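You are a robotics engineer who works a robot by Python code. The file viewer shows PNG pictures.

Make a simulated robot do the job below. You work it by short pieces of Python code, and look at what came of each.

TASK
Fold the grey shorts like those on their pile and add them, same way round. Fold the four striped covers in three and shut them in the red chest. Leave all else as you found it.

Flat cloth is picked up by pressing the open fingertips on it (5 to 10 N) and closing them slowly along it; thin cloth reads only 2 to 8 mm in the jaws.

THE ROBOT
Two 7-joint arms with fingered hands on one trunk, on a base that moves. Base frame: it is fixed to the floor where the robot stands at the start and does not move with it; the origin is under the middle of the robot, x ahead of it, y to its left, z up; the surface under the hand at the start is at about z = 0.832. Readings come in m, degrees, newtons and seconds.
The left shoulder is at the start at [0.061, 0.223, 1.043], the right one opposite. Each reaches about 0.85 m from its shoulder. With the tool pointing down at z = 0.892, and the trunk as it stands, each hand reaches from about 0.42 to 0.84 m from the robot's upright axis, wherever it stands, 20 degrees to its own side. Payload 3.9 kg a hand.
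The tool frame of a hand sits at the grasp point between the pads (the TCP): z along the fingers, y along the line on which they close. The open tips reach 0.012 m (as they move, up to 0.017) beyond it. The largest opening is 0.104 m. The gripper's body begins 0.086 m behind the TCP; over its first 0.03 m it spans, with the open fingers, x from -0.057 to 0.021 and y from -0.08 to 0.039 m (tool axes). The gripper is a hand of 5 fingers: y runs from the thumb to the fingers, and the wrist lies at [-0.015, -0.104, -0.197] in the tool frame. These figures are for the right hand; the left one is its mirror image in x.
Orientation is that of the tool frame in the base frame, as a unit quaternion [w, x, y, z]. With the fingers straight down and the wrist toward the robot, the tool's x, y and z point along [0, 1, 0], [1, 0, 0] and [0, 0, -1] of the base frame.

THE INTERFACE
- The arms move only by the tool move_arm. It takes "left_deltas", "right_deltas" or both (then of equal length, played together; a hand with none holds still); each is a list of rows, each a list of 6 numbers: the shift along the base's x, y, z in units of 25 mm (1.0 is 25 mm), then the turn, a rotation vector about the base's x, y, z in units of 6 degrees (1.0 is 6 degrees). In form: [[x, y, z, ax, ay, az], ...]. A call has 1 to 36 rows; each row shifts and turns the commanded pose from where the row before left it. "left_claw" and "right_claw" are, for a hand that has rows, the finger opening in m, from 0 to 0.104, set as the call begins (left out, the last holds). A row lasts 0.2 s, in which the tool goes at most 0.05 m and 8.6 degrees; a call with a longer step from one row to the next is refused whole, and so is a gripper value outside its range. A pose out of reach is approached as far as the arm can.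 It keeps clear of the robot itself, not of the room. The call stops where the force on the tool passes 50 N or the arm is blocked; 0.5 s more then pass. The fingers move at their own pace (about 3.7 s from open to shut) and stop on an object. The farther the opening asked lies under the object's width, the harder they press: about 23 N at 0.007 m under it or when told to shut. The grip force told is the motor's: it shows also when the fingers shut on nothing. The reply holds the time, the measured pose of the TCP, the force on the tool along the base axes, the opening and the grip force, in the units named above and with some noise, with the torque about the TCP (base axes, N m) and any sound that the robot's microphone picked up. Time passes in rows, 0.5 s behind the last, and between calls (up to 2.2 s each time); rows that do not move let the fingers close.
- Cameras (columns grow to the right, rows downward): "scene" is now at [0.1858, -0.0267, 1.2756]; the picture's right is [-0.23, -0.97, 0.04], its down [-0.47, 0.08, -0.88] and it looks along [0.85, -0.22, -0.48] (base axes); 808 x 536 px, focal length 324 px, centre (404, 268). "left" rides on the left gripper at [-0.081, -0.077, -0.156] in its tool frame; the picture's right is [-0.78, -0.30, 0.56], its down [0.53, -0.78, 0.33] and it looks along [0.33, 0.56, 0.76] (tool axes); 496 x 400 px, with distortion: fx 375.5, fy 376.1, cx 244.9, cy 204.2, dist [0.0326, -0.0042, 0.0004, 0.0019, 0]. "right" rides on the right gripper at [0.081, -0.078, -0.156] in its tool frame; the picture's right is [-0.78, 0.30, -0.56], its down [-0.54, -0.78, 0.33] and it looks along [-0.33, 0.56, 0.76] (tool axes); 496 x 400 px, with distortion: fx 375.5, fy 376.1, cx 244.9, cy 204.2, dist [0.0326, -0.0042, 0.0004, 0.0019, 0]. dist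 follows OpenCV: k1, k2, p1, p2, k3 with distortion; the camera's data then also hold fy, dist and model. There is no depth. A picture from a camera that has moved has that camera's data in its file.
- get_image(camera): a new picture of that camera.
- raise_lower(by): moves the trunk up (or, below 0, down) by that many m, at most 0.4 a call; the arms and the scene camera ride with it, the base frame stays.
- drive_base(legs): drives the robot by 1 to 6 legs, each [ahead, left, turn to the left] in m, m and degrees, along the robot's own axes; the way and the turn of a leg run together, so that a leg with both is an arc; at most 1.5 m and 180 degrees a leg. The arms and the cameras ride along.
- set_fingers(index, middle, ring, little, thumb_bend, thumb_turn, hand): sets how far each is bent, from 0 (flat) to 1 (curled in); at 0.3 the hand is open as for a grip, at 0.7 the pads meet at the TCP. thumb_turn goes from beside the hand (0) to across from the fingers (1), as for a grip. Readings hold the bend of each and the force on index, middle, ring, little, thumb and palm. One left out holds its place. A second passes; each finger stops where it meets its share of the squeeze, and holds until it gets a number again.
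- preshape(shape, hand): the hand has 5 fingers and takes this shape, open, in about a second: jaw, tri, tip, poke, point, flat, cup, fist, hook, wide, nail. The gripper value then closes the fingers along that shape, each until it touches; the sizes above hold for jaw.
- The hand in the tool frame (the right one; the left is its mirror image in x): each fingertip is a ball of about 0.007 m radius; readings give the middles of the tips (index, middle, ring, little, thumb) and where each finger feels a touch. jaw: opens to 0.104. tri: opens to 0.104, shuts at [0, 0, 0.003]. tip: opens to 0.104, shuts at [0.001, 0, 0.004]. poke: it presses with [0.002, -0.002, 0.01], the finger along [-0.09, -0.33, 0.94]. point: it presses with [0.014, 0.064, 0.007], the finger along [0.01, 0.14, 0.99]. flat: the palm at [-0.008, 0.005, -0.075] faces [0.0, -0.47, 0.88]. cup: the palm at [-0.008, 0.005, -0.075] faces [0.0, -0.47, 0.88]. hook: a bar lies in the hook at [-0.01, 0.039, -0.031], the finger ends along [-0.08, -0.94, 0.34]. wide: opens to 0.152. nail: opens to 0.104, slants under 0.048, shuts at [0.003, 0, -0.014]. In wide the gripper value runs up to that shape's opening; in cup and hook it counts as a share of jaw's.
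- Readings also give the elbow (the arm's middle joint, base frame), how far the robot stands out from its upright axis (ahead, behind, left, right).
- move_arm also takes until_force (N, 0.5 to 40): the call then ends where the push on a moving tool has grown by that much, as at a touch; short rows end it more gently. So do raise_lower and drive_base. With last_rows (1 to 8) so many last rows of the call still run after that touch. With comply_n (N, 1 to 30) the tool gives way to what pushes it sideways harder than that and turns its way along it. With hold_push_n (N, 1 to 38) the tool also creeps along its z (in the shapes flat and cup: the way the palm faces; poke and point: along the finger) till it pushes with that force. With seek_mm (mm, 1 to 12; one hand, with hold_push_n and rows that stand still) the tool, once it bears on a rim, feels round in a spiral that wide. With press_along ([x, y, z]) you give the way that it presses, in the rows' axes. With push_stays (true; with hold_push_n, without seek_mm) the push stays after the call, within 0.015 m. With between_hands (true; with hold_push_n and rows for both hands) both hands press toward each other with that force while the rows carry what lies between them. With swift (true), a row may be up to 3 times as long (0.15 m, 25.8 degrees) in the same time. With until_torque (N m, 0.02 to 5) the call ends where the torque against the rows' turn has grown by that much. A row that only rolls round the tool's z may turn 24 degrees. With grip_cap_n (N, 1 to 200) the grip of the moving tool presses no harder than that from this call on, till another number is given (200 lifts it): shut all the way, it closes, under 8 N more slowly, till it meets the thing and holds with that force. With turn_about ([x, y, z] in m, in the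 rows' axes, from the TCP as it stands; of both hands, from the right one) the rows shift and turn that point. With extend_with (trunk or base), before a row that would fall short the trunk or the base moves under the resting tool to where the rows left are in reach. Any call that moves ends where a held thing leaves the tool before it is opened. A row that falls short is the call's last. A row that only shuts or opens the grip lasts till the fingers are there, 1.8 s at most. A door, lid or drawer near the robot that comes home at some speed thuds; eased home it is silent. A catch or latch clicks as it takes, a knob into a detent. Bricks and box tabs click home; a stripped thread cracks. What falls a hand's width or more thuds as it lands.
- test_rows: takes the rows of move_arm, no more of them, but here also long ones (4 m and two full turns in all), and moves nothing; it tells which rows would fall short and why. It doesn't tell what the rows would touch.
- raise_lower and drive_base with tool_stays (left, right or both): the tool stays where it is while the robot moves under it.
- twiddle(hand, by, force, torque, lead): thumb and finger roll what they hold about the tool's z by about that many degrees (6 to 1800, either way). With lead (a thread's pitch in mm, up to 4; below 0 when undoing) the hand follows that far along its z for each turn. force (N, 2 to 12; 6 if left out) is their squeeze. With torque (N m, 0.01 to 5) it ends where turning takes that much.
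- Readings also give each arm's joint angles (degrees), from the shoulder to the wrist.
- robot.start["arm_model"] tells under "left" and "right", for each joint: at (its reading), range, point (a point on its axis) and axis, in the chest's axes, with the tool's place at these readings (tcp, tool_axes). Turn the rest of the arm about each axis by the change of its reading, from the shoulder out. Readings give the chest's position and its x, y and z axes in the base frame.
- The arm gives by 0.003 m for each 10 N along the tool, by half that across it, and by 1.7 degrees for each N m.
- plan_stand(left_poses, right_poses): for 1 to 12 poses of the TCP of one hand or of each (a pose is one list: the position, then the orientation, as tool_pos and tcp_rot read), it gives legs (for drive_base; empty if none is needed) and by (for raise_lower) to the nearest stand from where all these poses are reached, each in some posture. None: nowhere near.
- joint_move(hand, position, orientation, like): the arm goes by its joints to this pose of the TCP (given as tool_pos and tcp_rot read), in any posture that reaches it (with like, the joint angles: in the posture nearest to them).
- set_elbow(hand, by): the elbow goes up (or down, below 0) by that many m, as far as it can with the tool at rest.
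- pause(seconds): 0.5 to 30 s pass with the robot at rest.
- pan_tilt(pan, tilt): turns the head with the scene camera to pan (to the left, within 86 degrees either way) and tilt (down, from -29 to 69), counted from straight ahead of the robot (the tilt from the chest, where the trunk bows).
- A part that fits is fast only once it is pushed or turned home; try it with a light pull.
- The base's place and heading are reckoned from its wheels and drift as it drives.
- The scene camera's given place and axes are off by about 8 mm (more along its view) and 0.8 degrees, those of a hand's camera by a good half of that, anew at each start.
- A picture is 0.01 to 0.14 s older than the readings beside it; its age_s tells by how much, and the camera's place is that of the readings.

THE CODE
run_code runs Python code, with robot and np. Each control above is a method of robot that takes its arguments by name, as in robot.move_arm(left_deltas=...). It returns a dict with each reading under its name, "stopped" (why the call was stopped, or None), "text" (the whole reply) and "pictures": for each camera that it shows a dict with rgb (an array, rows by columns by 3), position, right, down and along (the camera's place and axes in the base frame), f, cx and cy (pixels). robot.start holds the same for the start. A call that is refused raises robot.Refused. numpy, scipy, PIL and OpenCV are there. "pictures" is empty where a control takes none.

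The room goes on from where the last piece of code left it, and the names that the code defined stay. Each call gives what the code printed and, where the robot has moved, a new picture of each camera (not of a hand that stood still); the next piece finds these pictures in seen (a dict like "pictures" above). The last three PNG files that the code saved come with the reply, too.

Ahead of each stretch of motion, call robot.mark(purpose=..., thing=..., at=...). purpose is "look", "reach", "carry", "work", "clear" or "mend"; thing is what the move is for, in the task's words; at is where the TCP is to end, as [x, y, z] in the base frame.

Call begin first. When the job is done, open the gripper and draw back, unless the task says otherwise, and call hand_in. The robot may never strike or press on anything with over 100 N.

Request:
begin()

```text
The code runs in /workdir/runs/start0.
clock: 0.0
left_tool_pos: [0.4372, -0.0059, 1.3215]
left_tcp_rot: [-0.001, 0.707, 0.707, 0.001]
left_force: [0.0, 0.0, 0.0]
left_wrist_torque: [0.0, 0.0, 0.0]
left_gripper_width: 0.1036
left_gripper_force: 0.1
left_shape: jaw
left_bend: [0.3, 0.3, 0.3, 0.3, 0.3, 0.97]
left_finger forces: [0.0, 0.1, 0.0, 0.0, 0.0, 0.0]
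left_fingertips: [[-0.006, 0.0575, 0.0034], [0.0114, 0.0589, 0.0034], [0.0276, 0.0606, 0.0], [0.0431, 0.0563, -0.0189], [0.0002, -0.0592, 0.002]]
left_joint angles: [160.7, 2.8, -90.0, 50.0, 107.6, -105.7, 49.6]
left_elbow: [0.223, 0.219, 1.328]
right_tool_pos: [0.4098, -0.3212, 1.2642]
right_tcp_rot: [-0.001, 0.708, 0.706, 0.0]
right_force: [0.0, 0.0, 0.0]
right_wrist_torque: [0.0, 0.0, 0.0]
right_gripper_width: 0.1036
right_gripper_force: 0.0
right_shape: jaw
right_bend: [0.3, 0.3, 0.3, 0.3, 0.3, 0.97]
right_finger forces: [0.0, 0.0, 0.0, 0.1, 0.0, 0.0]
right_fingertips: [[0.0057, 0.0576, 0.0032], [-0.0113, 0.0589, 0.0035], [-0.0281, 0.0591, -0.0002], [-0.0424, 0.0576, -0.0187], [-0.0001, -0.0594, 0.0015]]
right_joint angles: [161.8, 52.5, -92.5, 83.1, -76.8, 108.6, -147.5]
right_elbow: [0.164, -0.471, 1.232]
trunk travel left (down, up): [-0.168, 0.223]
robot x, y, heading: [-0.0008, -0.0013, 0.0]
stands out: [0.51, 0.43, 0.28, 0.54]
chest position: [0.0225, -0.0017, 1.0492]
chest axes: [[0.984, 0.0003, -0.1783], [0.0, 1.0, 0.0017], [0.1783, -0.0016, 0.984]]
head pan, tilt: [-13.7, 18.4]
at 0 s; pictures: scene, right, left
```

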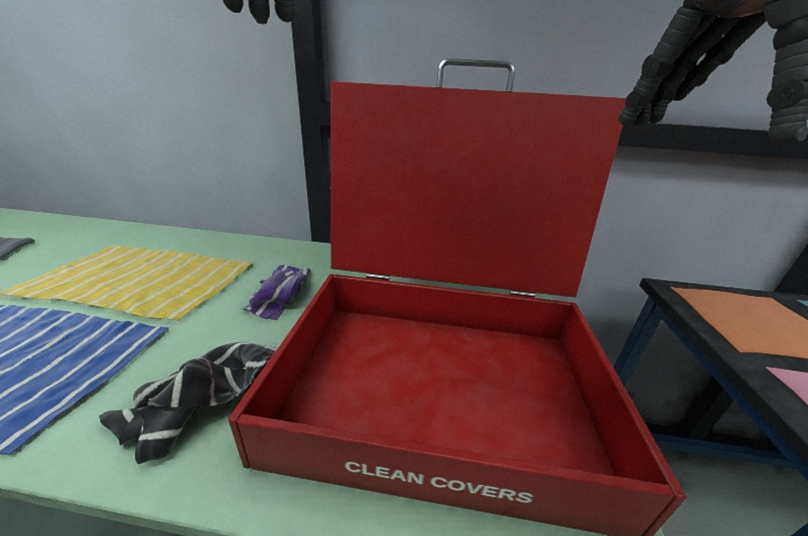

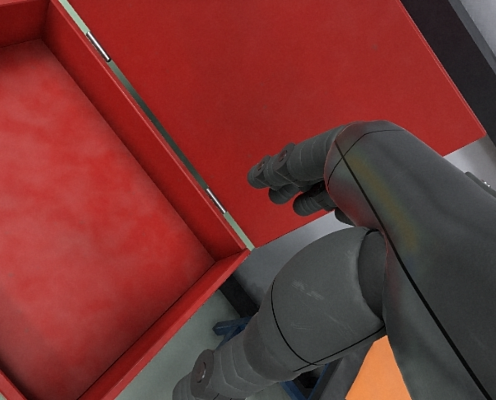

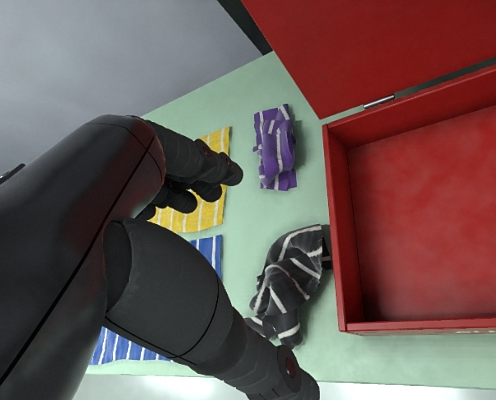

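```python
import json, os
print(os.getcwd(), os.listdir('.'))
print({k:(v if k not in('pictures',) else list(v.keys())) for k,v in robot.start.items()})
from PIL import Image
S0=robot.start['pictures']
for k,v in S0.items():
    print(k,{a:b for a,b in v.items() if a!='rgb'})
robot.mark(purpose="look", thing="grey shorts and their pile", at=[0.4372,-0.0059,1.3215])
r=robot.pan_tilt(pan=45,tilt=25)
print(r['text'])
```

```text
/workdir/runs/start0 ['now.json', '.link', '.new', '.mark', '.shown', 'printed.txt', 'pics']
{'stopped': None, 'text': 'clock: 0.0\nleft_tool_pos: [0.4372, -0.0059, 1.3215]\nleft_tcp_rot: [-0.001, 0.707, 0.707, 0.001]\nleft_force: [0.0, 0.0, 0.0]\nleft_wrist_torque: [0.0, 0.0, 0.0]\nleft_gripper_width: 0.1036\nleft_gripper_force: 0.1\nleft_shape: jaw\nleft_bend: [0.3, 0.3, 0.3, 0.3, 0.3, 0.97]\nleft_finger forces: [0.0, 0.1, 0.0, 0.0, 0.0, 0.0]\nleft_fingertips: [[-0.006, 0.0575, 0.0034], [0.0114, 0.0589, 0.0034], [0.0276, 0.0606, 0.0], [0.0431, 0.0563, -0.0189], [0.0002, -0.0592, 0.002]]\nleft_joint angles: [160.7, 2.8, -90.0, 50.0, 107.6, -105.7, 49.6]\nleft_elbow: [0.223, 0.219, 1.328]\nright_tool_pos: [0.4098, -0.3212, 1.2642]\nright_tcp_rot: [-0.001, 0.708, 0.706, 0.0]\nright_force: [0.0, 0.0, 0.0]\nright_wrist_torque: [0.0, 0.0, 0.0]\nright_gripper_width: 0.1036\nright_gripper_force: 0.0\nright_shape: jaw\nright_bend: [0.3, 0.3, 0.3, 0.3, 0.3, 0.97]\nright_finger forces: [0.0, 0.0, 0.0, 0.1, 0.0, 0.0]\nright_fingertips: [[0.0057, 0.0576, 0.0032], [-0.0113, 0.0589, 0.0035], [-0.0281, 0.0591, -0.0002], [-0.0424, 0.0576, -0.0187], [-0.0001, -0.0594, 0.0015]]\nright_joint angles: [161.8, 52.5, -92.5, 83.1, -76.8, 108.6, -147.5]\nright_elbow: [0.164, -0.471, 1.232]\ntrunk travel left (down, up): [-0.168, 0.223]\nrobot x, y, heading: [-0.0008, -0.0013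, 0.0]\nstands out: [0.51, 0.43, 0.28, 0.54]\nchest position: [0.0225, -0.0017, 1.0492]\nchest axes: [[0.984, 0.0003, -0.1783], [0.0, 1.0, 0.0017], [0.1783, -0.0016, 0.984]]\nhead pan, tilt: [-13.7, 18.4]', 'clock': 0.0, 'left_tool_pos': [0.4372, -0.0059, 1.3215], 'left_tcp_rot': [-0.001, 0.707, 0.707, 0.001], 'left_force': [0.0, 0.0, 0.0], 'left_wrist_torque': [0.0, 0.0, 0.0], 'left_gripper_width': 0.1036, 'left_gripper_force': 0.1, 'left_shape': 'jaw', 'left_bend': [0.3, 0.3, 0.3, 0.3, 0.3, 0.97], 'left_finger forces': [0.0, 0.1, 0.0, 0.0, 0.0, 0.0], 'left_fingertips': [[-0.006, 0.0575, 0.0034], [0.0114, 0.0589, 0.0034], [0.0276, 0.0606, 0.0], [0.0431, 0.0563, -0.0189], [0.0002, -0.0592, 0.002]], 'left_joint angles': [160.7, 2.8, -90.0, 50.0, 107.6, -105.7, 49.6], 'left_elbow': [0.223, 0.219, 1.328], 'right_tool_pos': [0.4098, -0.3212, 1.2642], 'right_tcp_rot': [-0.001, 0.708, 0.706, 0.0], 'right_force': [0.0, 0.0, 0.0], 'right_wrist_torque': [0.0, 0.0, 0.0], 'right_gripper_width': 0.1036, 'right_gripper_force': 0.0, 'right_shape': 'jaw', 'right_bend': [0.3, 0.3, 0.3, 0.3, 0.3, 0.97], 'right_finger forces': [0.0, 0.0, 0.0, 0.1, 0.0, 0.0], 'right_fingertips': [[0.0057, 0.0576, 0.0032], [-0.0113, 0.0589, 0.0035], [-0.0281, 0.0591, -0.0002], [-0.0424, 0.0576, -0.0187], [-0.0001, -0.0594, 0.0015]], 'right_joint angles': [161.8, 52.5, -92.5, 83.1, -76.8, 108.6, -147.5], 'right_elbow': [0.164, -0.471, 1.232], 'trunk travel left (down, up)': [-0.168, 0.223], 'robot x, y, heading': [-0.0008, -0.0013, 0.0], 'stands out': [0.51, 0.43, 0.28, 0.54], 'chest position': [0.0225, -0.0017, 1.0492], 'chest axes': [[0.984, 0.0003, -0.1783], [0.0, 1.0, 0.0017], [0.1783, -0.0016, 0.984]], 'head pan, tilt': [-13.7, 18.4], 'pictures': ['scene', 'right', 'left'], 'arm_model': {'left': {'at':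 [160.67, 2.83, -90.03, 50.01, 107.61, -105.7, 49.56], 'range': [[-66.0, 170.0], [-23.0, 147.0], [-147.0, 147.0], [2.0, 144.0], [-164.0, 164.0], [-115.0, 115.0], [-172.0, 172.0]], 'point': [[0.0389, 0.1553, 0.0002], [0.0389, 0.2248, 0.0001], [0.0713, 0.2298, 0.0928], [0.1472, 0.2215, 0.3099], [0.1738, 0.1642, 0.3859], [0.2199, 0.0136, 0.5181], [0.2603, 0.0136, 0.4808]], 'axis': [[-0.0003, -1.0, 0.0016], [-0.944, 0.0008, 0.33], [-0.3296, -0.0509, -0.9427], [0.944, -0.0004, -0.33], [-0.2244, 0.7325, -0.6427], [-0.5162, -0.6488, -0.5591], [-0.735, 0.0005, 0.6781]], 'slides': [False, False, False, False, False, False, False], 'tcp': [0.3579, -0.0015, 0.3427], 'tool_axes': [[0.0002, 1.0, -0.0005], [0.9839, -0.0001, 0.1789], [0.1789, -0.0005, -0.9839]]}, 'right': {'at': [161.77, 52.46, -92.5, 83.08, -76.79, 108.63, -147.51], 'range': [[-66.0, 170.0], [-23.0, 147.0], [-147.0, 147.0], [2.0, 144.0], [-164.0, 164.0], [-115.0, 115.0], [-172.0, 172.0]], 'point': [[0.0388, -0.1518, 0.0007], [0.0388, -0.2213, 0.0008], [0.0574, -0.2992, 0.0579], [0.1067, -0.4686, 0.2057], [0.1397, -0.4365, 0.2931], [0.2033, -0.3316, 0.4581], [0.2437, -0.3317, 0.4208]], 'axis': [[-0.0003, -1.0, 0.0016], [0.9501, -0.0008, -0.3118], [0.1897, -0.7921, 0.5802], [-0.9385, 0.0274, 0.3443], [0.3094, 0.5099, 0.8027], [-0.3639, 0.8433, -0.3955], [0.7337, -0.002, -0.6795]], 'slides': [False, False, False, False, False, False, False], 'tcp': [0.341, -0.3171, 0.2825], 'tool_axes': [[0.0012, 1.0, -0.0016], [0.9842, -0.0009, 0.177], [0.177, -0.0018, -0.9842]]}}}
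scene {'position': array([ 0.1858, -0.0267,  1.2756]), 'right': array([-0.2338, -0.9714,  0.0408]), 'down': array([-0.4713,  0.0766, -0.8786]), 'along': array([ 0.8504, -0.2246, -0.4758]), 'f': 324.5, 'cx': 404.0, 'cy': 268.0, 'age_s': 0.034}
right {'position': array([ 0.333 , -0.2393,  1.42  ]), 'right': array([ 0.2961, -0.7775,  0.5547]), 'down': array([-0.7781, -0.5332, -0.332 ]), 'along': array([ 0.554 , -0.3334, -0.7629]), 'f': 375.5, 'cx': 244.9, 'cy': 204.2, 'fy': 376.1, 'dist': array([ 0.0326, -0.0042,  0.0004,  0.0019,  0.    ]), 'model': 'radial', 'age_s': 0.039}
left {'position': array([ 0.3603, -0.088 ,  1.4772]), 'right': array([-0.2961, -0.7743, -0.5592]), 'down': array([-0.7766,  0.5361, -0.331 ]), 'along': array([ 0.5561,  0.3363, -0.76  ]), 'f': 375.5, 'cx': 244.9, 'cy': 204.2, 'fy': 376.1, 'dist': array([ 0.0326, -0.0042,  0.0004,  0.0019,  0.    ]), 'model': 'radial', 'age_s': 0.03}
clock: 1.7
left_tool_pos: [0.4368, -0.0059, 1.3215]
left_tcp_rot: [-0.002, 0.707, 0.707, 0.001]
left_force: [0.1, -0.1, 0.0]
left_wrist_torque: [0.01, 0.01, 0.0]
left_gripper_width: 0.1036
left_gripper_force: 0.1
left_shape: jaw
left_bend: [0.3, 0.3, 0.3, 0.3, 0.3, 0.97]
left_finger forces: [0.0, 0.0, 0.0, 0.0, 0.0, 0.1]
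left_fingertips: [[-0.006, 0.0575, 0.0034], [0.0114, 0.0589, 0.0034], [0.0276, 0.0606, 0.0], [0.0431, 0.0563, -0.0189], [0.0002, -0.0592, 0.002]]
left_joint angles: [160.7, 2.8, -90.0, 50.0, 107.6, -105.8, 49.5]
left_elbow: [0.223, 0.219, 1.328]
right_tool_pos: [0.4098, -0.3213, 1.2645]
right_tcp_rot: [-0.002, 0.708, 0.706, -0.001]
right_force: [0.0, -0.1, -0.1]
right_wrist_torque: [0.02, -0.01, 0.01]
right_gripper_width: 0.1036
right_gripper_force: 0.0
right_shape: jaw
right_bend: [0.3, 0.3, 0.3, 0.3, 0.3, 0.97]
right_finger forces: [0.1, 0.1, 0.0, 0.0, 0.0, 0.0]
right_fingertips: [[0.0057, 0.0576, 0.0032], [-0.0113, 0.0589, 0.0035], [-0.0281, 0.0591, -0.0002], [-0.0424, 0.0576, -0.0187], [-0.0001, -0.0594, 0.0015]]
right_joint angles: [161.8, 52.4, -92.5, 82.9, -76.8, 108.7, -147.5]
right_elbow: [0.164, -0.47, 1.232]
trunk travel left (down, up): [-0.168, 0.223]
robot x, y, heading: [-0.0008, -0.0013, 0.0]
stands out: [0.51, 0.43, 0.28, 0.54]
chest position: [0.0225, -0.0017, 1.0492]
chest axes: [[0.984, 0.0003, -0.1782], [0.0, 1.0, 0.0016], [0.1782, -0.0016, 0.984]]
head pan, tilt: [45.0, 25.0]
at 2 s; pictures: scene
```

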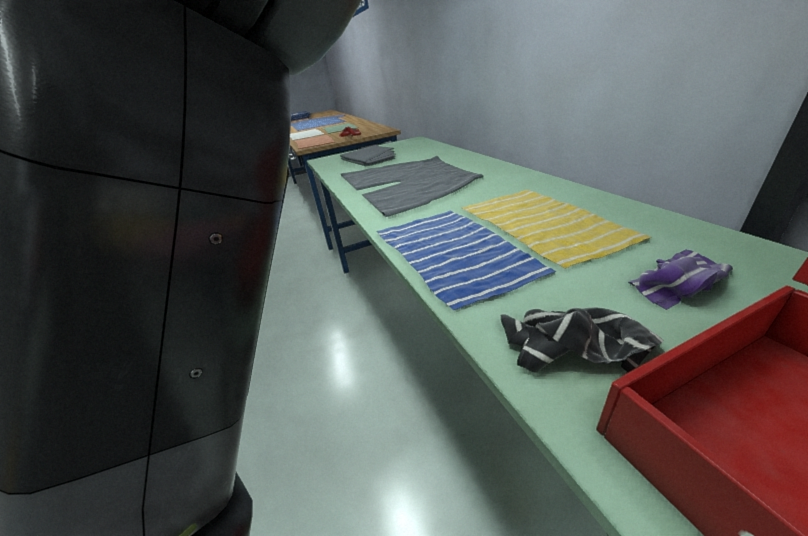

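```python
import cv2
ZT=0.832
def ray(c,u,v):
    if 'dist' in c and c.get('dist') is not None:
        K=np.array([[c['f'],0,c['cx']],[0,c.get('fy',c['f']),c['cy']],[0,0,1]])
        p=cv2.undistortPoints(np.array([[[u,v]]],float),K,np.array(c['dist'],float))[0,0]
        x,y=p
    else:
        x=(u-c['cx'])/c['f']; y=(v-c['cy'])/c['f']
    d=np.array(c['along'])+x*np.array(c['right'])+y*np.array(c['down'])
    return np.array(c['position']),d/np.linalg.norm(d)
def px2w(c,u,v,z=None):
    z=ZT if z is None else z
    o,d=ray(c,u,v); t=(z-o[2])/d[2]; return o+t*d
def w2px(c,P):
    P=np.asarray(P,float); d=P-np.array(c['position'])
    zc=d@np.array(c['along']); x=d@np.array(c['right'])/zc; y=d@np.array(c['down'])/zc
    if 'dist' in c and c.get('dist') is not None:
        k1,k2,p1,p2,k3=c['dist']; r2=x*x+y*y; f=1+k1*r2+k2*r2**2+k3*r2**3
        x,y=x*f+2*p1*x*y+p2*(r2+2*x*x), y*f+p1*(r2+2*y*y)+2*p2*x*y
        bad=(r2>2.5)
    else: bad=False
    u=c['cx']+c['f']*x; v=c['cy']+c.get('fy',c['f'])*y
    u=np.where((zc>0.01)&~np.array(bad),u,-1e4)
    return np.stack([u,v],-1)
def topdown(c,x0,x1,y0,y1,res=0.001,z=None,grid=0.05,name=None):
    z=ZT if z is None else z
    xs=np.arange(x1,x0,-res); ys=np.arange(y1,y0,-res)
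    X,Y=np.meshgrid(xs,ys,indexing='ij')
    uv=w2px(c,np.stack([X,Y,np.full_like(X,z)],-1)).astype(np.float32)
    im=cv2.remap(np.ascontiguousarray(c['rgb']),uv[...,0],uv[...,1],cv2.INTER_CUBIC)
    if grid:
        ov=im.copy()
        for gx in np.arange(np.ceil(x0/grid)*grid,x1,grid):
            r_=int(round((x1-gx)/res)); cv2.line(ov,(0,r_),(im.shape[1],r_),(255,255,255),1)
        for gy in np.arange(np.ceil(y0/grid)*grid,y1,grid):
            c_=int(round((y1-gy)/res)); cv2.line(ov,(c_,0),(c_,im.shape[0]),(255,255,255),1)
        im=cv2.addWeighted(ov,0.25,im,0.75,0)
        for gx in np.arange(np.ceil(x0/grid)*grid,x1,grid):
            r_=int(round((x1-gx)/res)); cv2.putText(im,'%.2f'%gx,(2,r_-2),0,0.4,(255,0,255),1)
        for gy in np.arange(np.ceil(y0/grid)*grid,y1,grid):
            c_=int(round((y1-gy)/res)); cv2.putText(im,'%.2f'%gy,(c_-15,12),0,0.4,(255,0,255),1)
    if name: Image.fromarray(im).save(name)
    return im
def crop(c,u0,v0,u1,v1,s,name):
    im=cv2.resize(np.ascontiguousarray(c['rgb'][v0:v1,u0:u1]),None,fx=s,fy=s,interpolation=cv2.INTER_CUBIC)
    Image.fromarray(im).save(name)
S1=dict(seen)
c=S1['scene']; print({a:b for a,b in c.items() if a!='rgb'})
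topdown(c,0.2,1.1,-0.2,2.2,res=0.002,grid=0.1,name='a.png')
topdown(S0['scene'],0.2,1.1,-0.8,0.8,res=0.0015,grid=0.1,name='b.png')
crop(c,280,100,520,240,5,'c.png')
```

```text
{'position': array([0.1557, 0.0698, 1.2692]), 'right': array([ 0.696 , -0.7067, -0.1272]), 'down': array([-0.4556, -0.2976, -0.839 ]), 'along': array([ 0.5551,  0.6418, -0.5291]), 'f': 324.5, 'cx': 404.0, 'cy': 268.0, 'age_s': 0.046}
at 2 s; pictures: a.png, b.png, c.png
```

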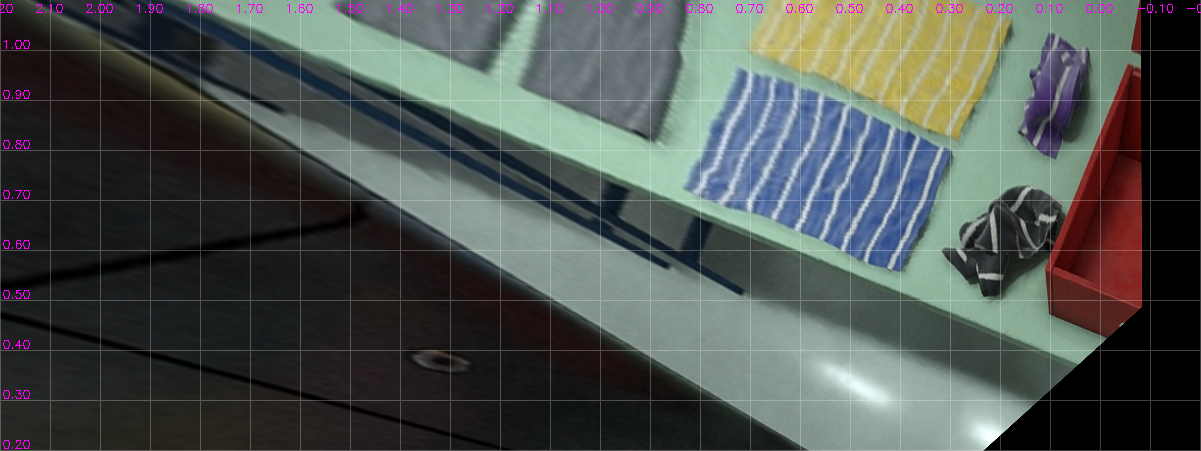

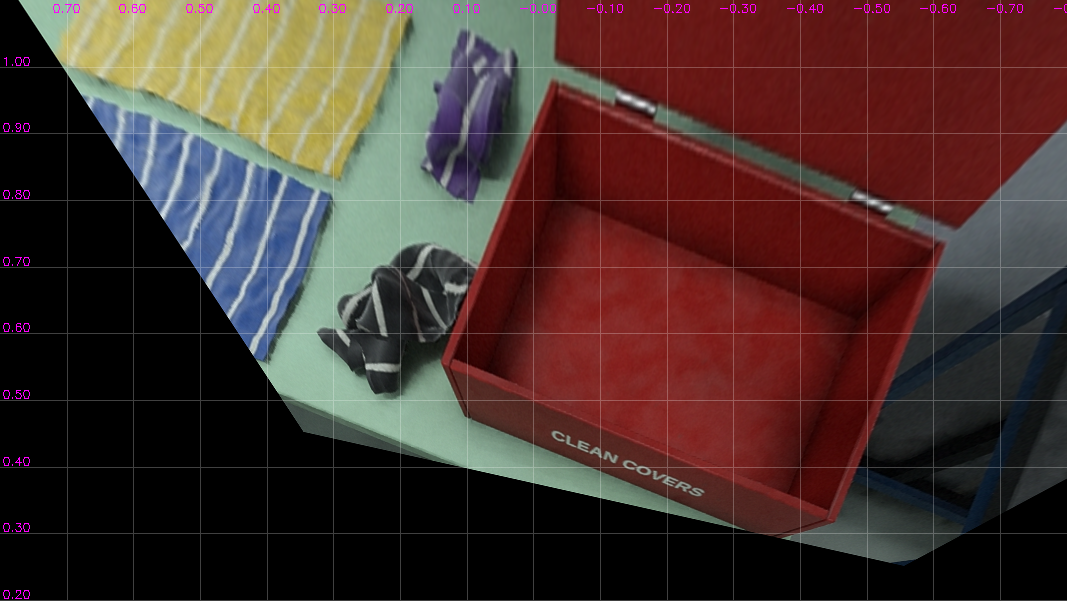

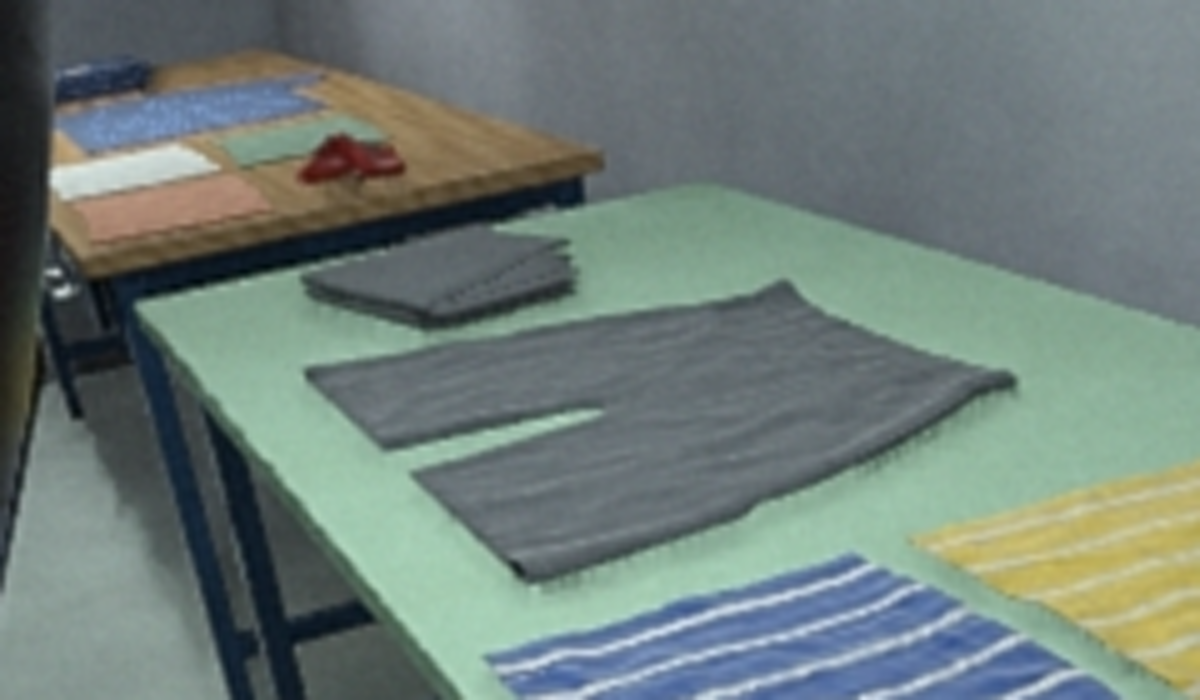

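```python
def tri(obs):
    A=np.zeros((3,3));b=np.zeros(3)
    for c,u,v in obs:
        o,d=ray(c,u,v); M=np.eye(3)-np.outer(d,d); A+=M; b+=M@o
    P=np.linalg.solve(A,b)
    return P,[np.round(w2px(c,P)-[u,v],1) for c,u,v in obs]
cs0=S0['scene'];cl0=S0['left'];cr0=S0['right'];cs1=S1['scene']
print('yellow far right corner',tri([(cs0,253,263),(cs1,650,239),(cl0,230,127)]))
print('yellow near right',tri([(cs0,181,320),(cs1,566,268),(cl0,224,223)]))
print('blue far right',tri([(cs0,168,329),(cs1,556,271),(cl0,222,235)]))
print('chest near left top',tri([(cs0,230,418),(cs1,612,381),(cl0,339,332)]))
print('chest far left top',tri([(cs0,331,274),(cs1,787,286),(cl0,323,125)]))
print('chest far right top',tri([(cs0,577,303),(cr0,250,251)]))
for p in [(306,160),(380,250),(470,358),(606,536)]:
    print(px2w(cs1,*p))
for p in [(0,489),(230,536)]: print(px2w(cs0,*p))
for p in [(420,137),(600,185),(800,243)]: print('far',px2w(cs1,*p))
crop(cs1,440,170,808,460,3,'a.png')
crop(cl0,80,60,400,400,3,'b.png')
crop(cs0,0,220,340,536,3,'c.png')
```

```text
yellow far right corner (array([1.07238832, 0.1743253 , 0.82506053]), [array([3. , 2.7]), array([ 2.4, -1.5]), array([-4. ,  1.7])])
yellow near right (array([0.82834366, 0.27991837, 0.82777887]), [array([3.9, 1.6]), array([2.4, 0.6]), array([-4.9,  2.1])])
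blue far right (array([0.80156966, 0.29328422, 0.82920171]), [array([4.9, 0.8]), array([1.5, 0.7]), array([-4.6,  2.3])])
chest near left top (array([0.48378721, 0.09990665, 0.91723389]), [array([3.9, 1.1]), array([2.8, 1.6]), array([-5.1,  1.4])])
chest far left top (array([ 0.82339761, -0.03559687,  0.91309531]), [array([2.7, 1.8]), array([ 3. , -0.9]), array([-4.3,  1.6])])
chest far right top (array([ 0.61825753, -0.49496157,  0.92509536]), [array([-0.8, -0.4]), array([0.2, 0.9])])
[1.18235971 2.04288631 0.832     ]
[0.6444073  0.72638157 0.832     ]
[0.47224801 0.30043989 0.832     ]
[0.36135863 0.05504914 0.832     ]
[0.50934309 0.38219539 0.832     ]
[0.39848916 0.10367721 0.832     ]
far [1.87485708 1.68614965 0.832     ]
far [1.3757173  0.39498474 0.832     ]
far [ 1.17132833 -0.06967041  0.832     ]
at 2 s; pictures: a.png, b.png, c.png
```

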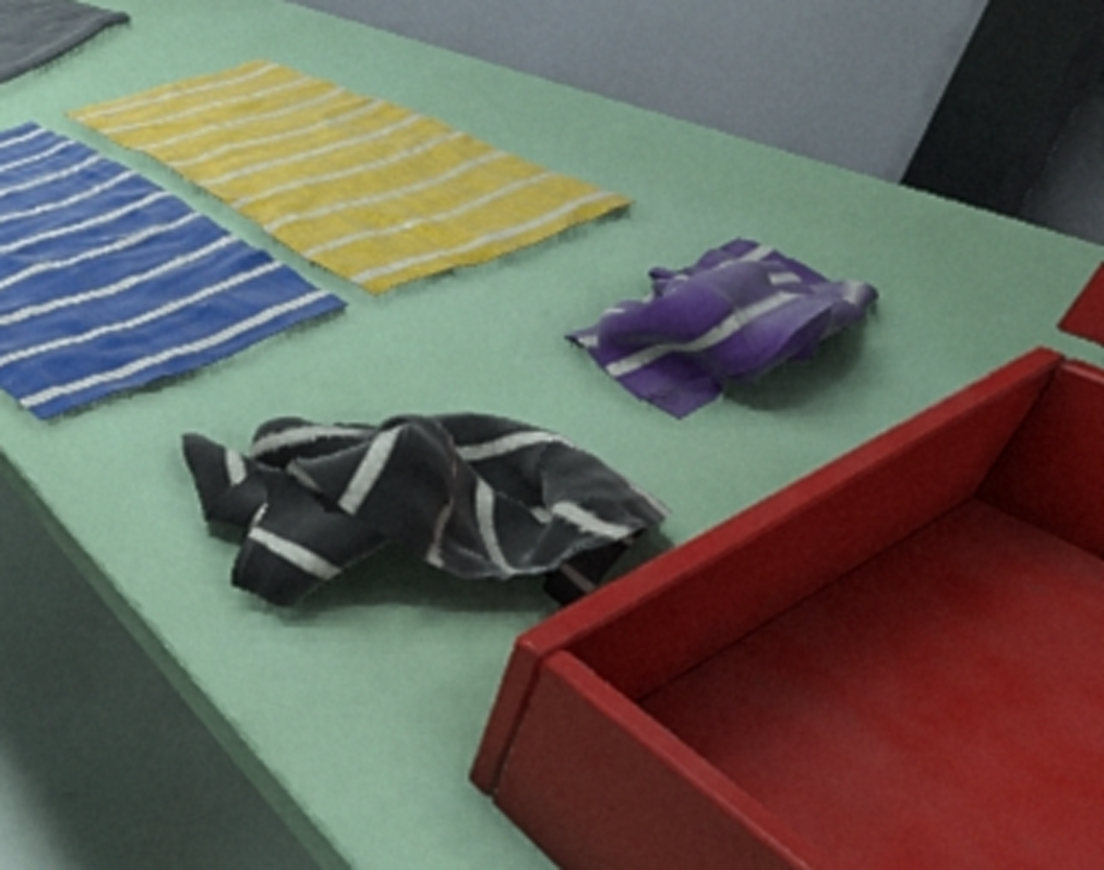

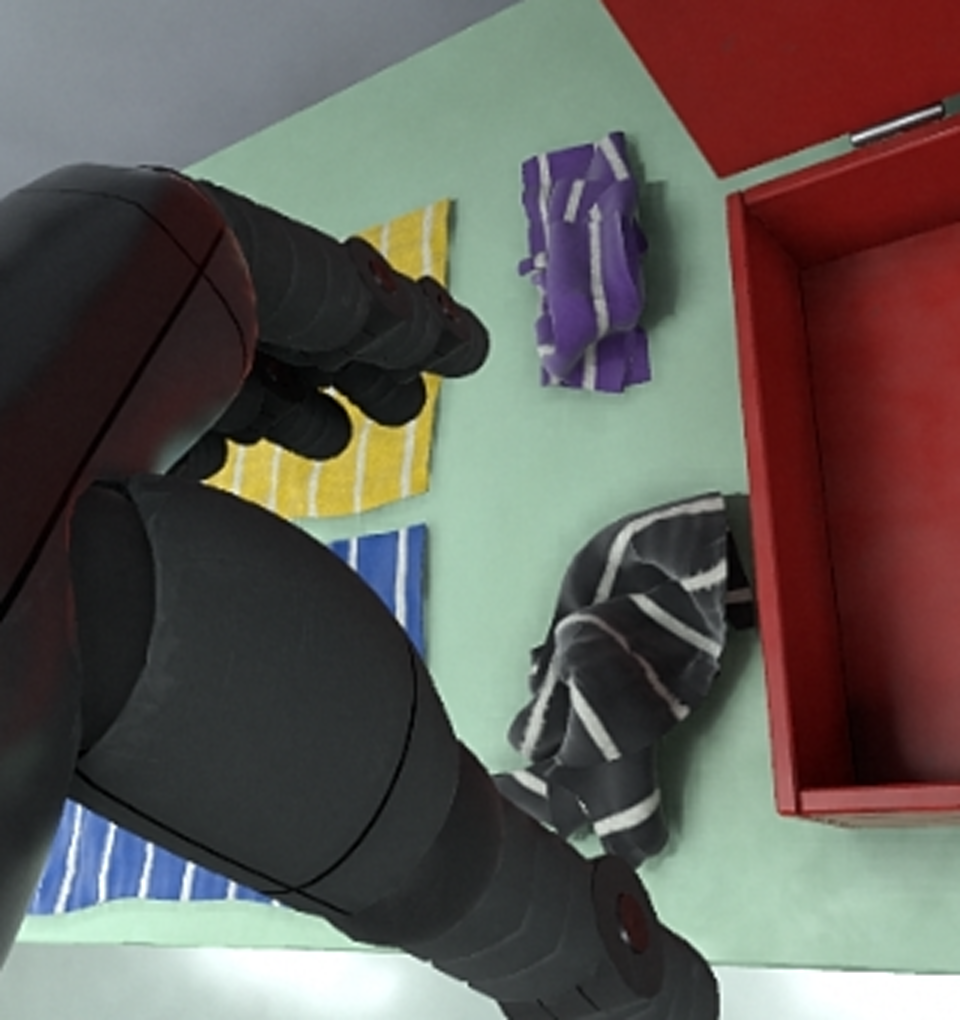

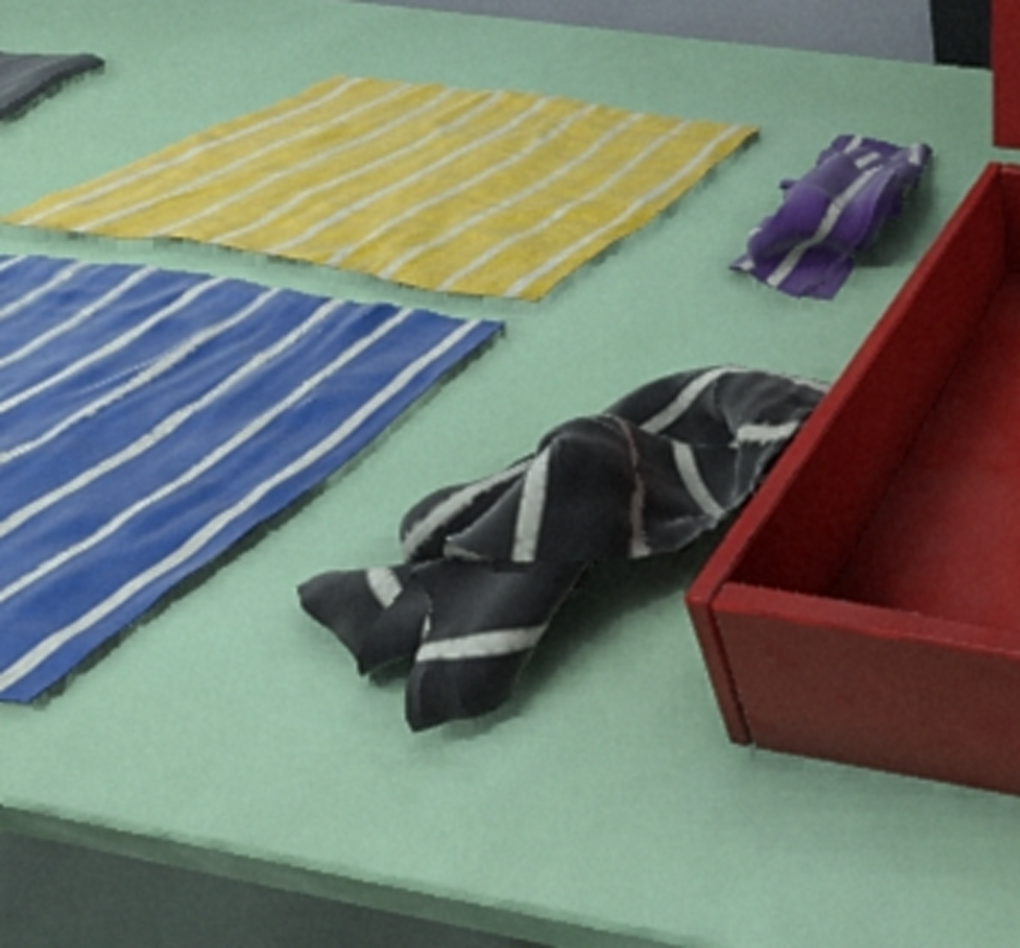

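```python
TH=np.radians(-22.0)
def Rz(a): return np.array([[np.cos(a),-np.sin(a),0],[np.sin(a),np.cos(a),0],[0,0,1]])
RT=Rz(TH)
def T2W(p): return RT@np.asarray(p,float)
def W2T(p): return RT.T@np.asarray(p,float)
def camT(c):
    d=dict(c)
    for k in('position','right','down','along'): d[k]=W2T(c[k])
    return d
topdown(camT(cs1),0.25,1.3,-0.1,2.5,res=0.002,grid=0.1,name='a.png')
topdown(camT(cs0),0.25,1.3,-0.4,1.1,res=0.0015,grid=0.1,name='b.png')
topdown(camT(cl0),0.25,1.3,-0.4,1.1,res=0.0015,grid=0.1,name='c.png')
for n,P in [('near left top',[0.48378721, 0.09990665, 0.91723389]),('far left',[ 0.82339761, -0.03559687,  0.91309531]),('far right',[ 0.61825753, -0.49496157,  0.92509536])]: print(n,W2T(P))
```

```text
near left top [0.411134   0.27386171 0.91723389]
far left [0.77677579 0.27544533 0.91309531]
far right [ 0.75865427 -0.22731703  0.92509536]
at 2 s; pictures: a.png, b.png, c.png
```

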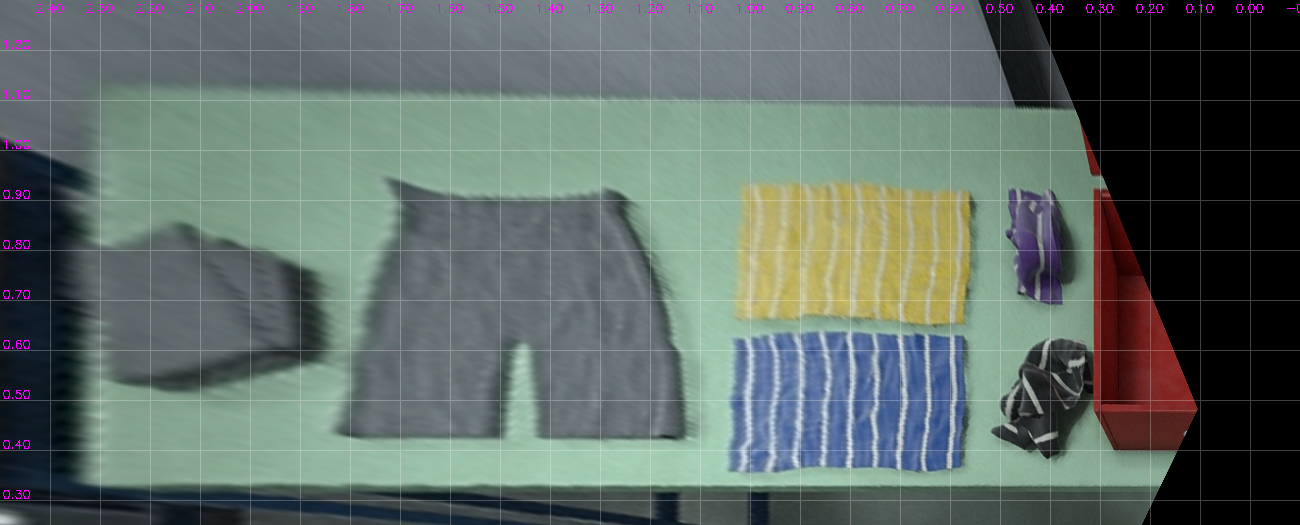

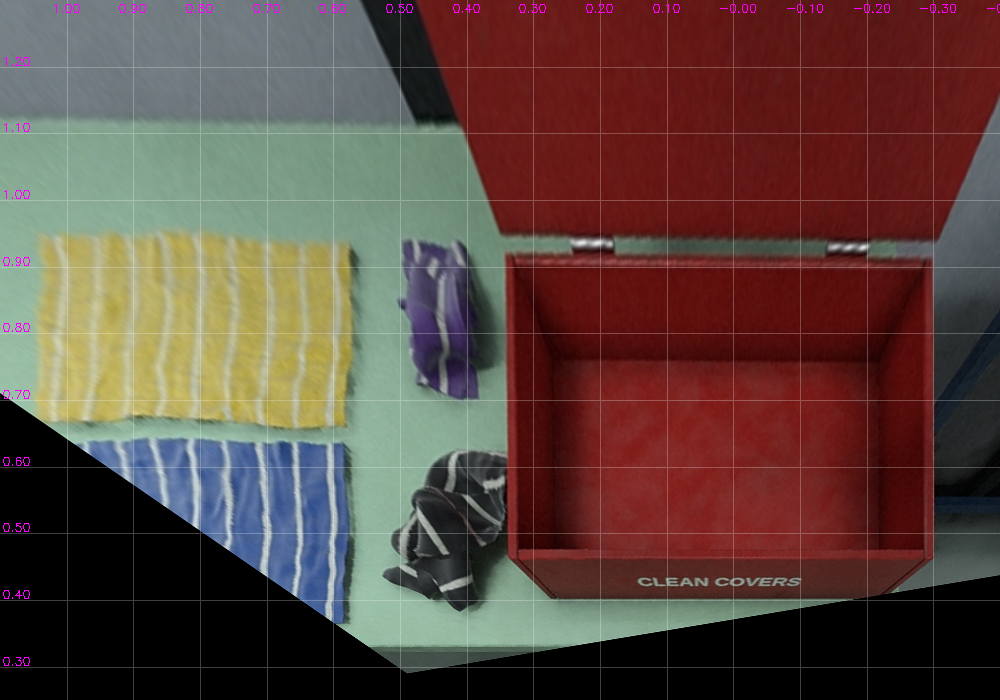

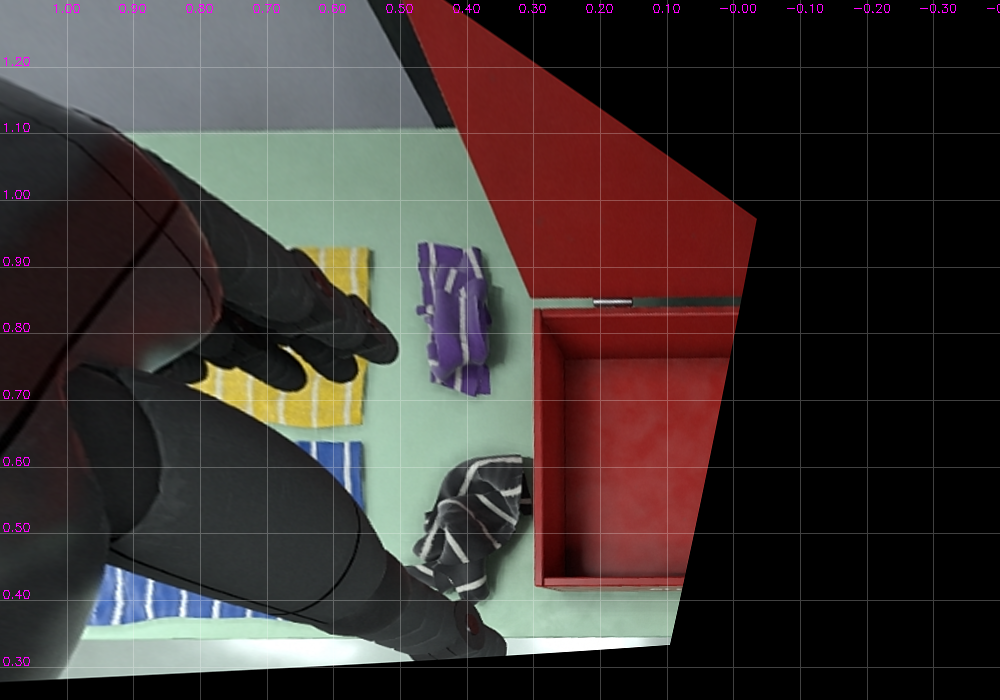

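```python
robot.mark(purpose="look", thing="floor on the way to the grey shorts", at=[0.4372,-0.0059,1.3215])
r=robot.pan_tilt(pan=86,tilt=30)
c=r['pictures'].get('scene') or robot.get_image(camera='scene')['pictures']['scene']
print({a:b for a,b in c.items() if a!='rgb'})
topdown(camT(c),-1.2,0.8,0.2,3.2,res=0.004,z=0.0,grid=0.2,name='a.png')
```

```text
{'position': array([0.0902, 0.0972, 1.2721]), 'right': array([ 0.9816, -0.069 , -0.1779]), 'down': array([-0.1884, -0.4984, -0.8462]), 'along': array([-0.0303,  0.8642, -0.5022]), 'f': 324.5, 'cx': 404.0, 'cy': 268.0, 'age_s': 0.025}
at 3 s; pictures: scene, a.png
```

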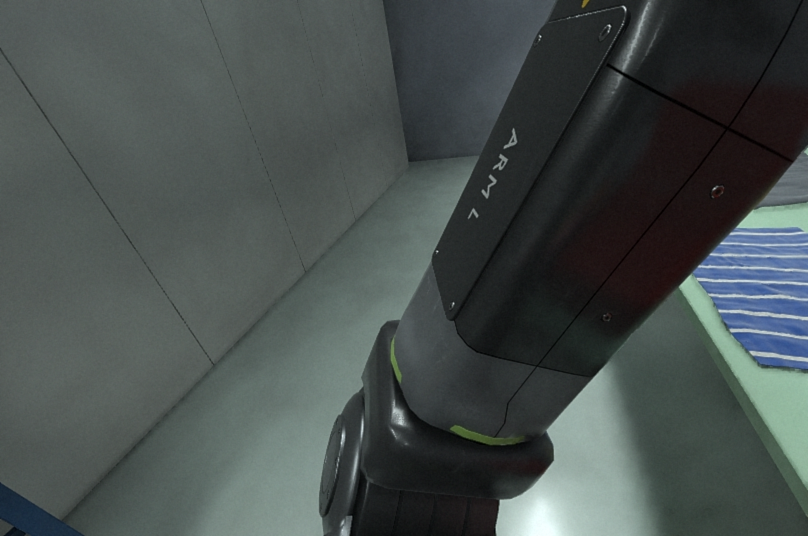

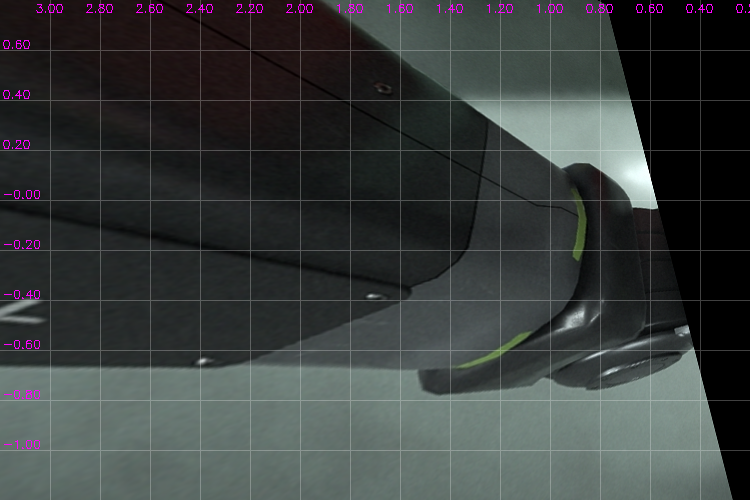

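```python
robot.mark(purpose="reach", thing="grey shorts", at=list(np.round(T2W([0.45,1.58,1.32]),3)))
r=robot.drive_base(legs=[[0.096,0.492,-22],[0.0,1.08,0]])
print(r['text'])
r=robot.pan_tilt(pan=12,tilt=32)
S2={k:robot.get_image(camera=k)['pictures'][k] for k in('scene','left','right')}
topdown(camT(S2['scene']),0.25,1.2,1.0,2.5,res=0.0012,grid=0.1,name='a.png')
print(W2T([*r['robot x, y, heading'][:2],0]),r['robot x, y, heading'])
```

```text
clock: 11.4
left_tool_pos: [1.0005, 1.2957, 1.3215]
left_tcp_rot: [-0.002, 0.83, 0.558, 0.002]
left_force: [-0.1, -0.1, 0.1]
left_wrist_torque: [0.02, 0.0, 0.01]
left_gripper_width: 0.1036
left_gripper_force: 0.0
left_shape: jaw
left_bend: [0.3, 0.3, 0.3, 0.3, 0.3, 0.97]
left_finger forces: [0.0, 0.1, 0.0, 0.0, 0.0, 0.0]
left_fingertips: [[-0.006, 0.0575, 0.0034], [0.0114, 0.0589, 0.0034], [0.0276, 0.0606, 0.0], [0.0431, 0.0563, -0.0189], [0.0002, -0.0592, 0.002]]
left_joint angles: [160.7, 2.6, -90.0, 49.7, 107.6, -105.8, 49.4]
left_elbow: [0.887, 1.585, 1.328]
right_tool_pos: [0.8564, 1.014, 1.2642]
right_tcp_rot: [-0.002, 0.83, 0.558, 0.0]
right_force: [-0.2, -0.1, 0.2]
right_wrist_torque: [0.01, -0.01, 0.0]
right_gripper_width: 0.1036
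right_gripper_force: 0.1
right_shape: jaw
right_bend: [0.3, 0.3, 0.3, 0.3, 0.3, 0.97]
right_finger forces: [0.0, 0.0, 0.0, 0.0, 0.0, 0.0]
right_fingertips: [[0.0057, 0.0576, 0.0032], [-0.0113, 0.0589, 0.0035], [-0.0281, 0.0591, -0.0002], [-0.0424, 0.0576, -0.0187], [-0.0001, -0.0594, 0.0015]]
right_joint angles: [161.7, 52.5, -92.5, 82.9, -76.8, 108.7, -147.6]
right_elbow: [0.573, 0.969, 1.232]
trunk travel left (down, up): [-0.168, 0.223]
robot x, y, heading: [0.5981, 1.4661, -22.1]
stands out: [0.51, 0.43, 0.28, 0.54]
chest position: [0.6184, 1.4567, 1.0491]
chest axes: [[0.9116, -0.3704, -0.1782], [0.3768, 0.9263, 0.0021], [0.1643, -0.0691, 0.984]]
head pan, tilt: [86.0, 30.1]
[0.00533794 1.58339645 0.        ] [0.5981, 1.4661, -22.1]
at 13 s; pictures: scene, right, left, a.png
```

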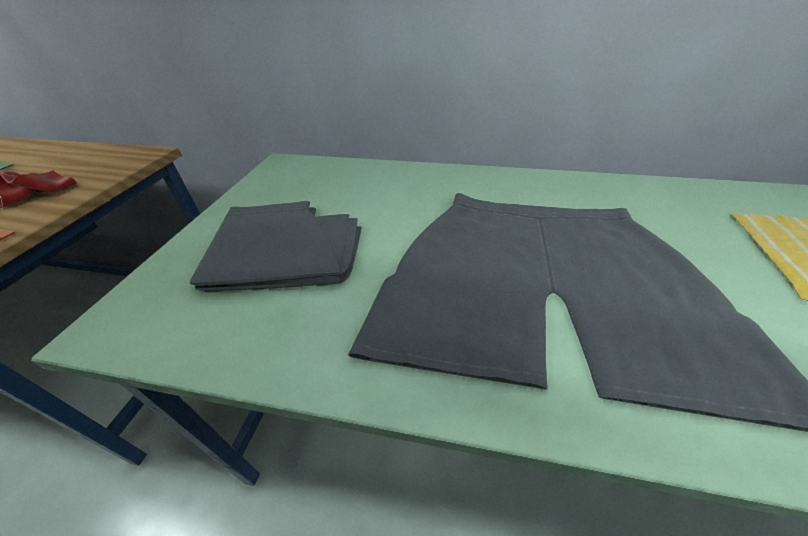

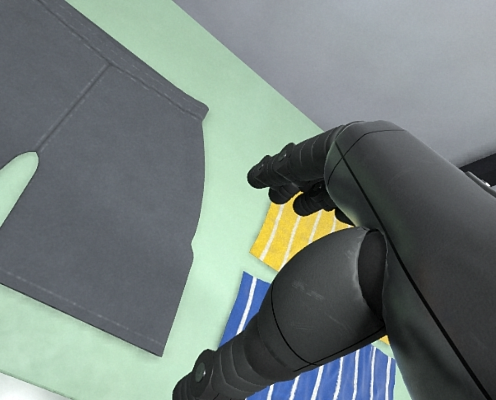

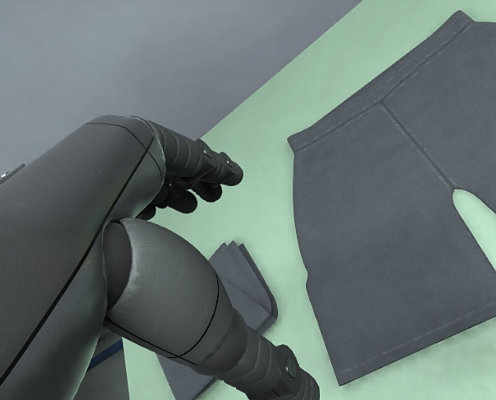

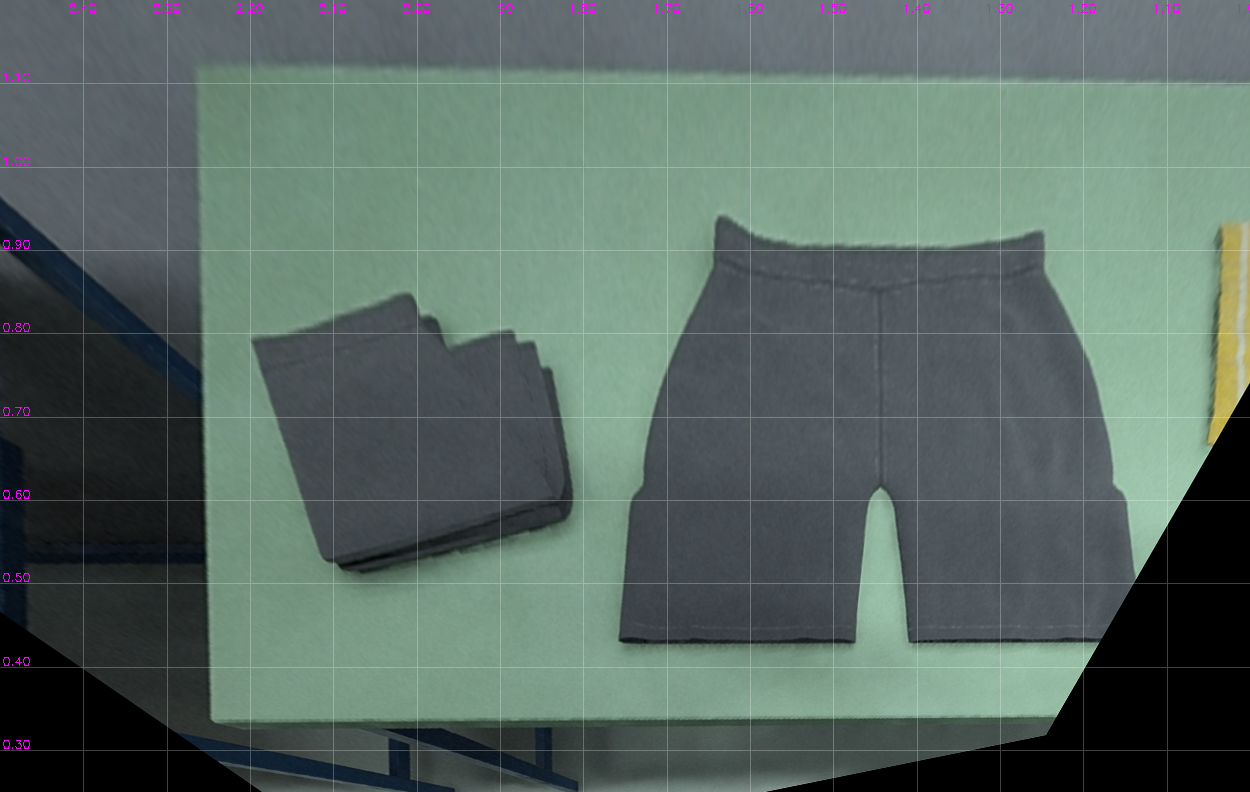

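```python
def avg_img(cam,n=8):
    ims=[robot.get_image(camera=cam)['pictures'][cam] for _ in range(n)]
    c=dict(ims[-1]); c['rgb']=np.mean([i['rgb'].astype(float) for i in ims],0).round().astype(np.uint8); return c
def enh(im,lo=30,hi=130):
    return np.clip((im.astype(float)-lo)/(hi-lo)*255,0,255).astype(np.uint8)
A2={k:avg_img(k) for k in('scene','left','right')}
c=dict(A2['scene']); c['rgb']=enh(c['rgb'],20,130)
crop(c,180,190,375,305,6,'a.png')
c2=dict(A2['left']); c2['rgb']=enh(c2['rgb'],40,150)
crop(c2,140,220,300,400,6,'b.png')
topdown(camT(c),0.45,0.9,1.75,2.25,res=0.0005,z=0.86,grid=0.05,name='c.png')
```

```text
at 13 s; pictures: a.png, b.png, c.png
```

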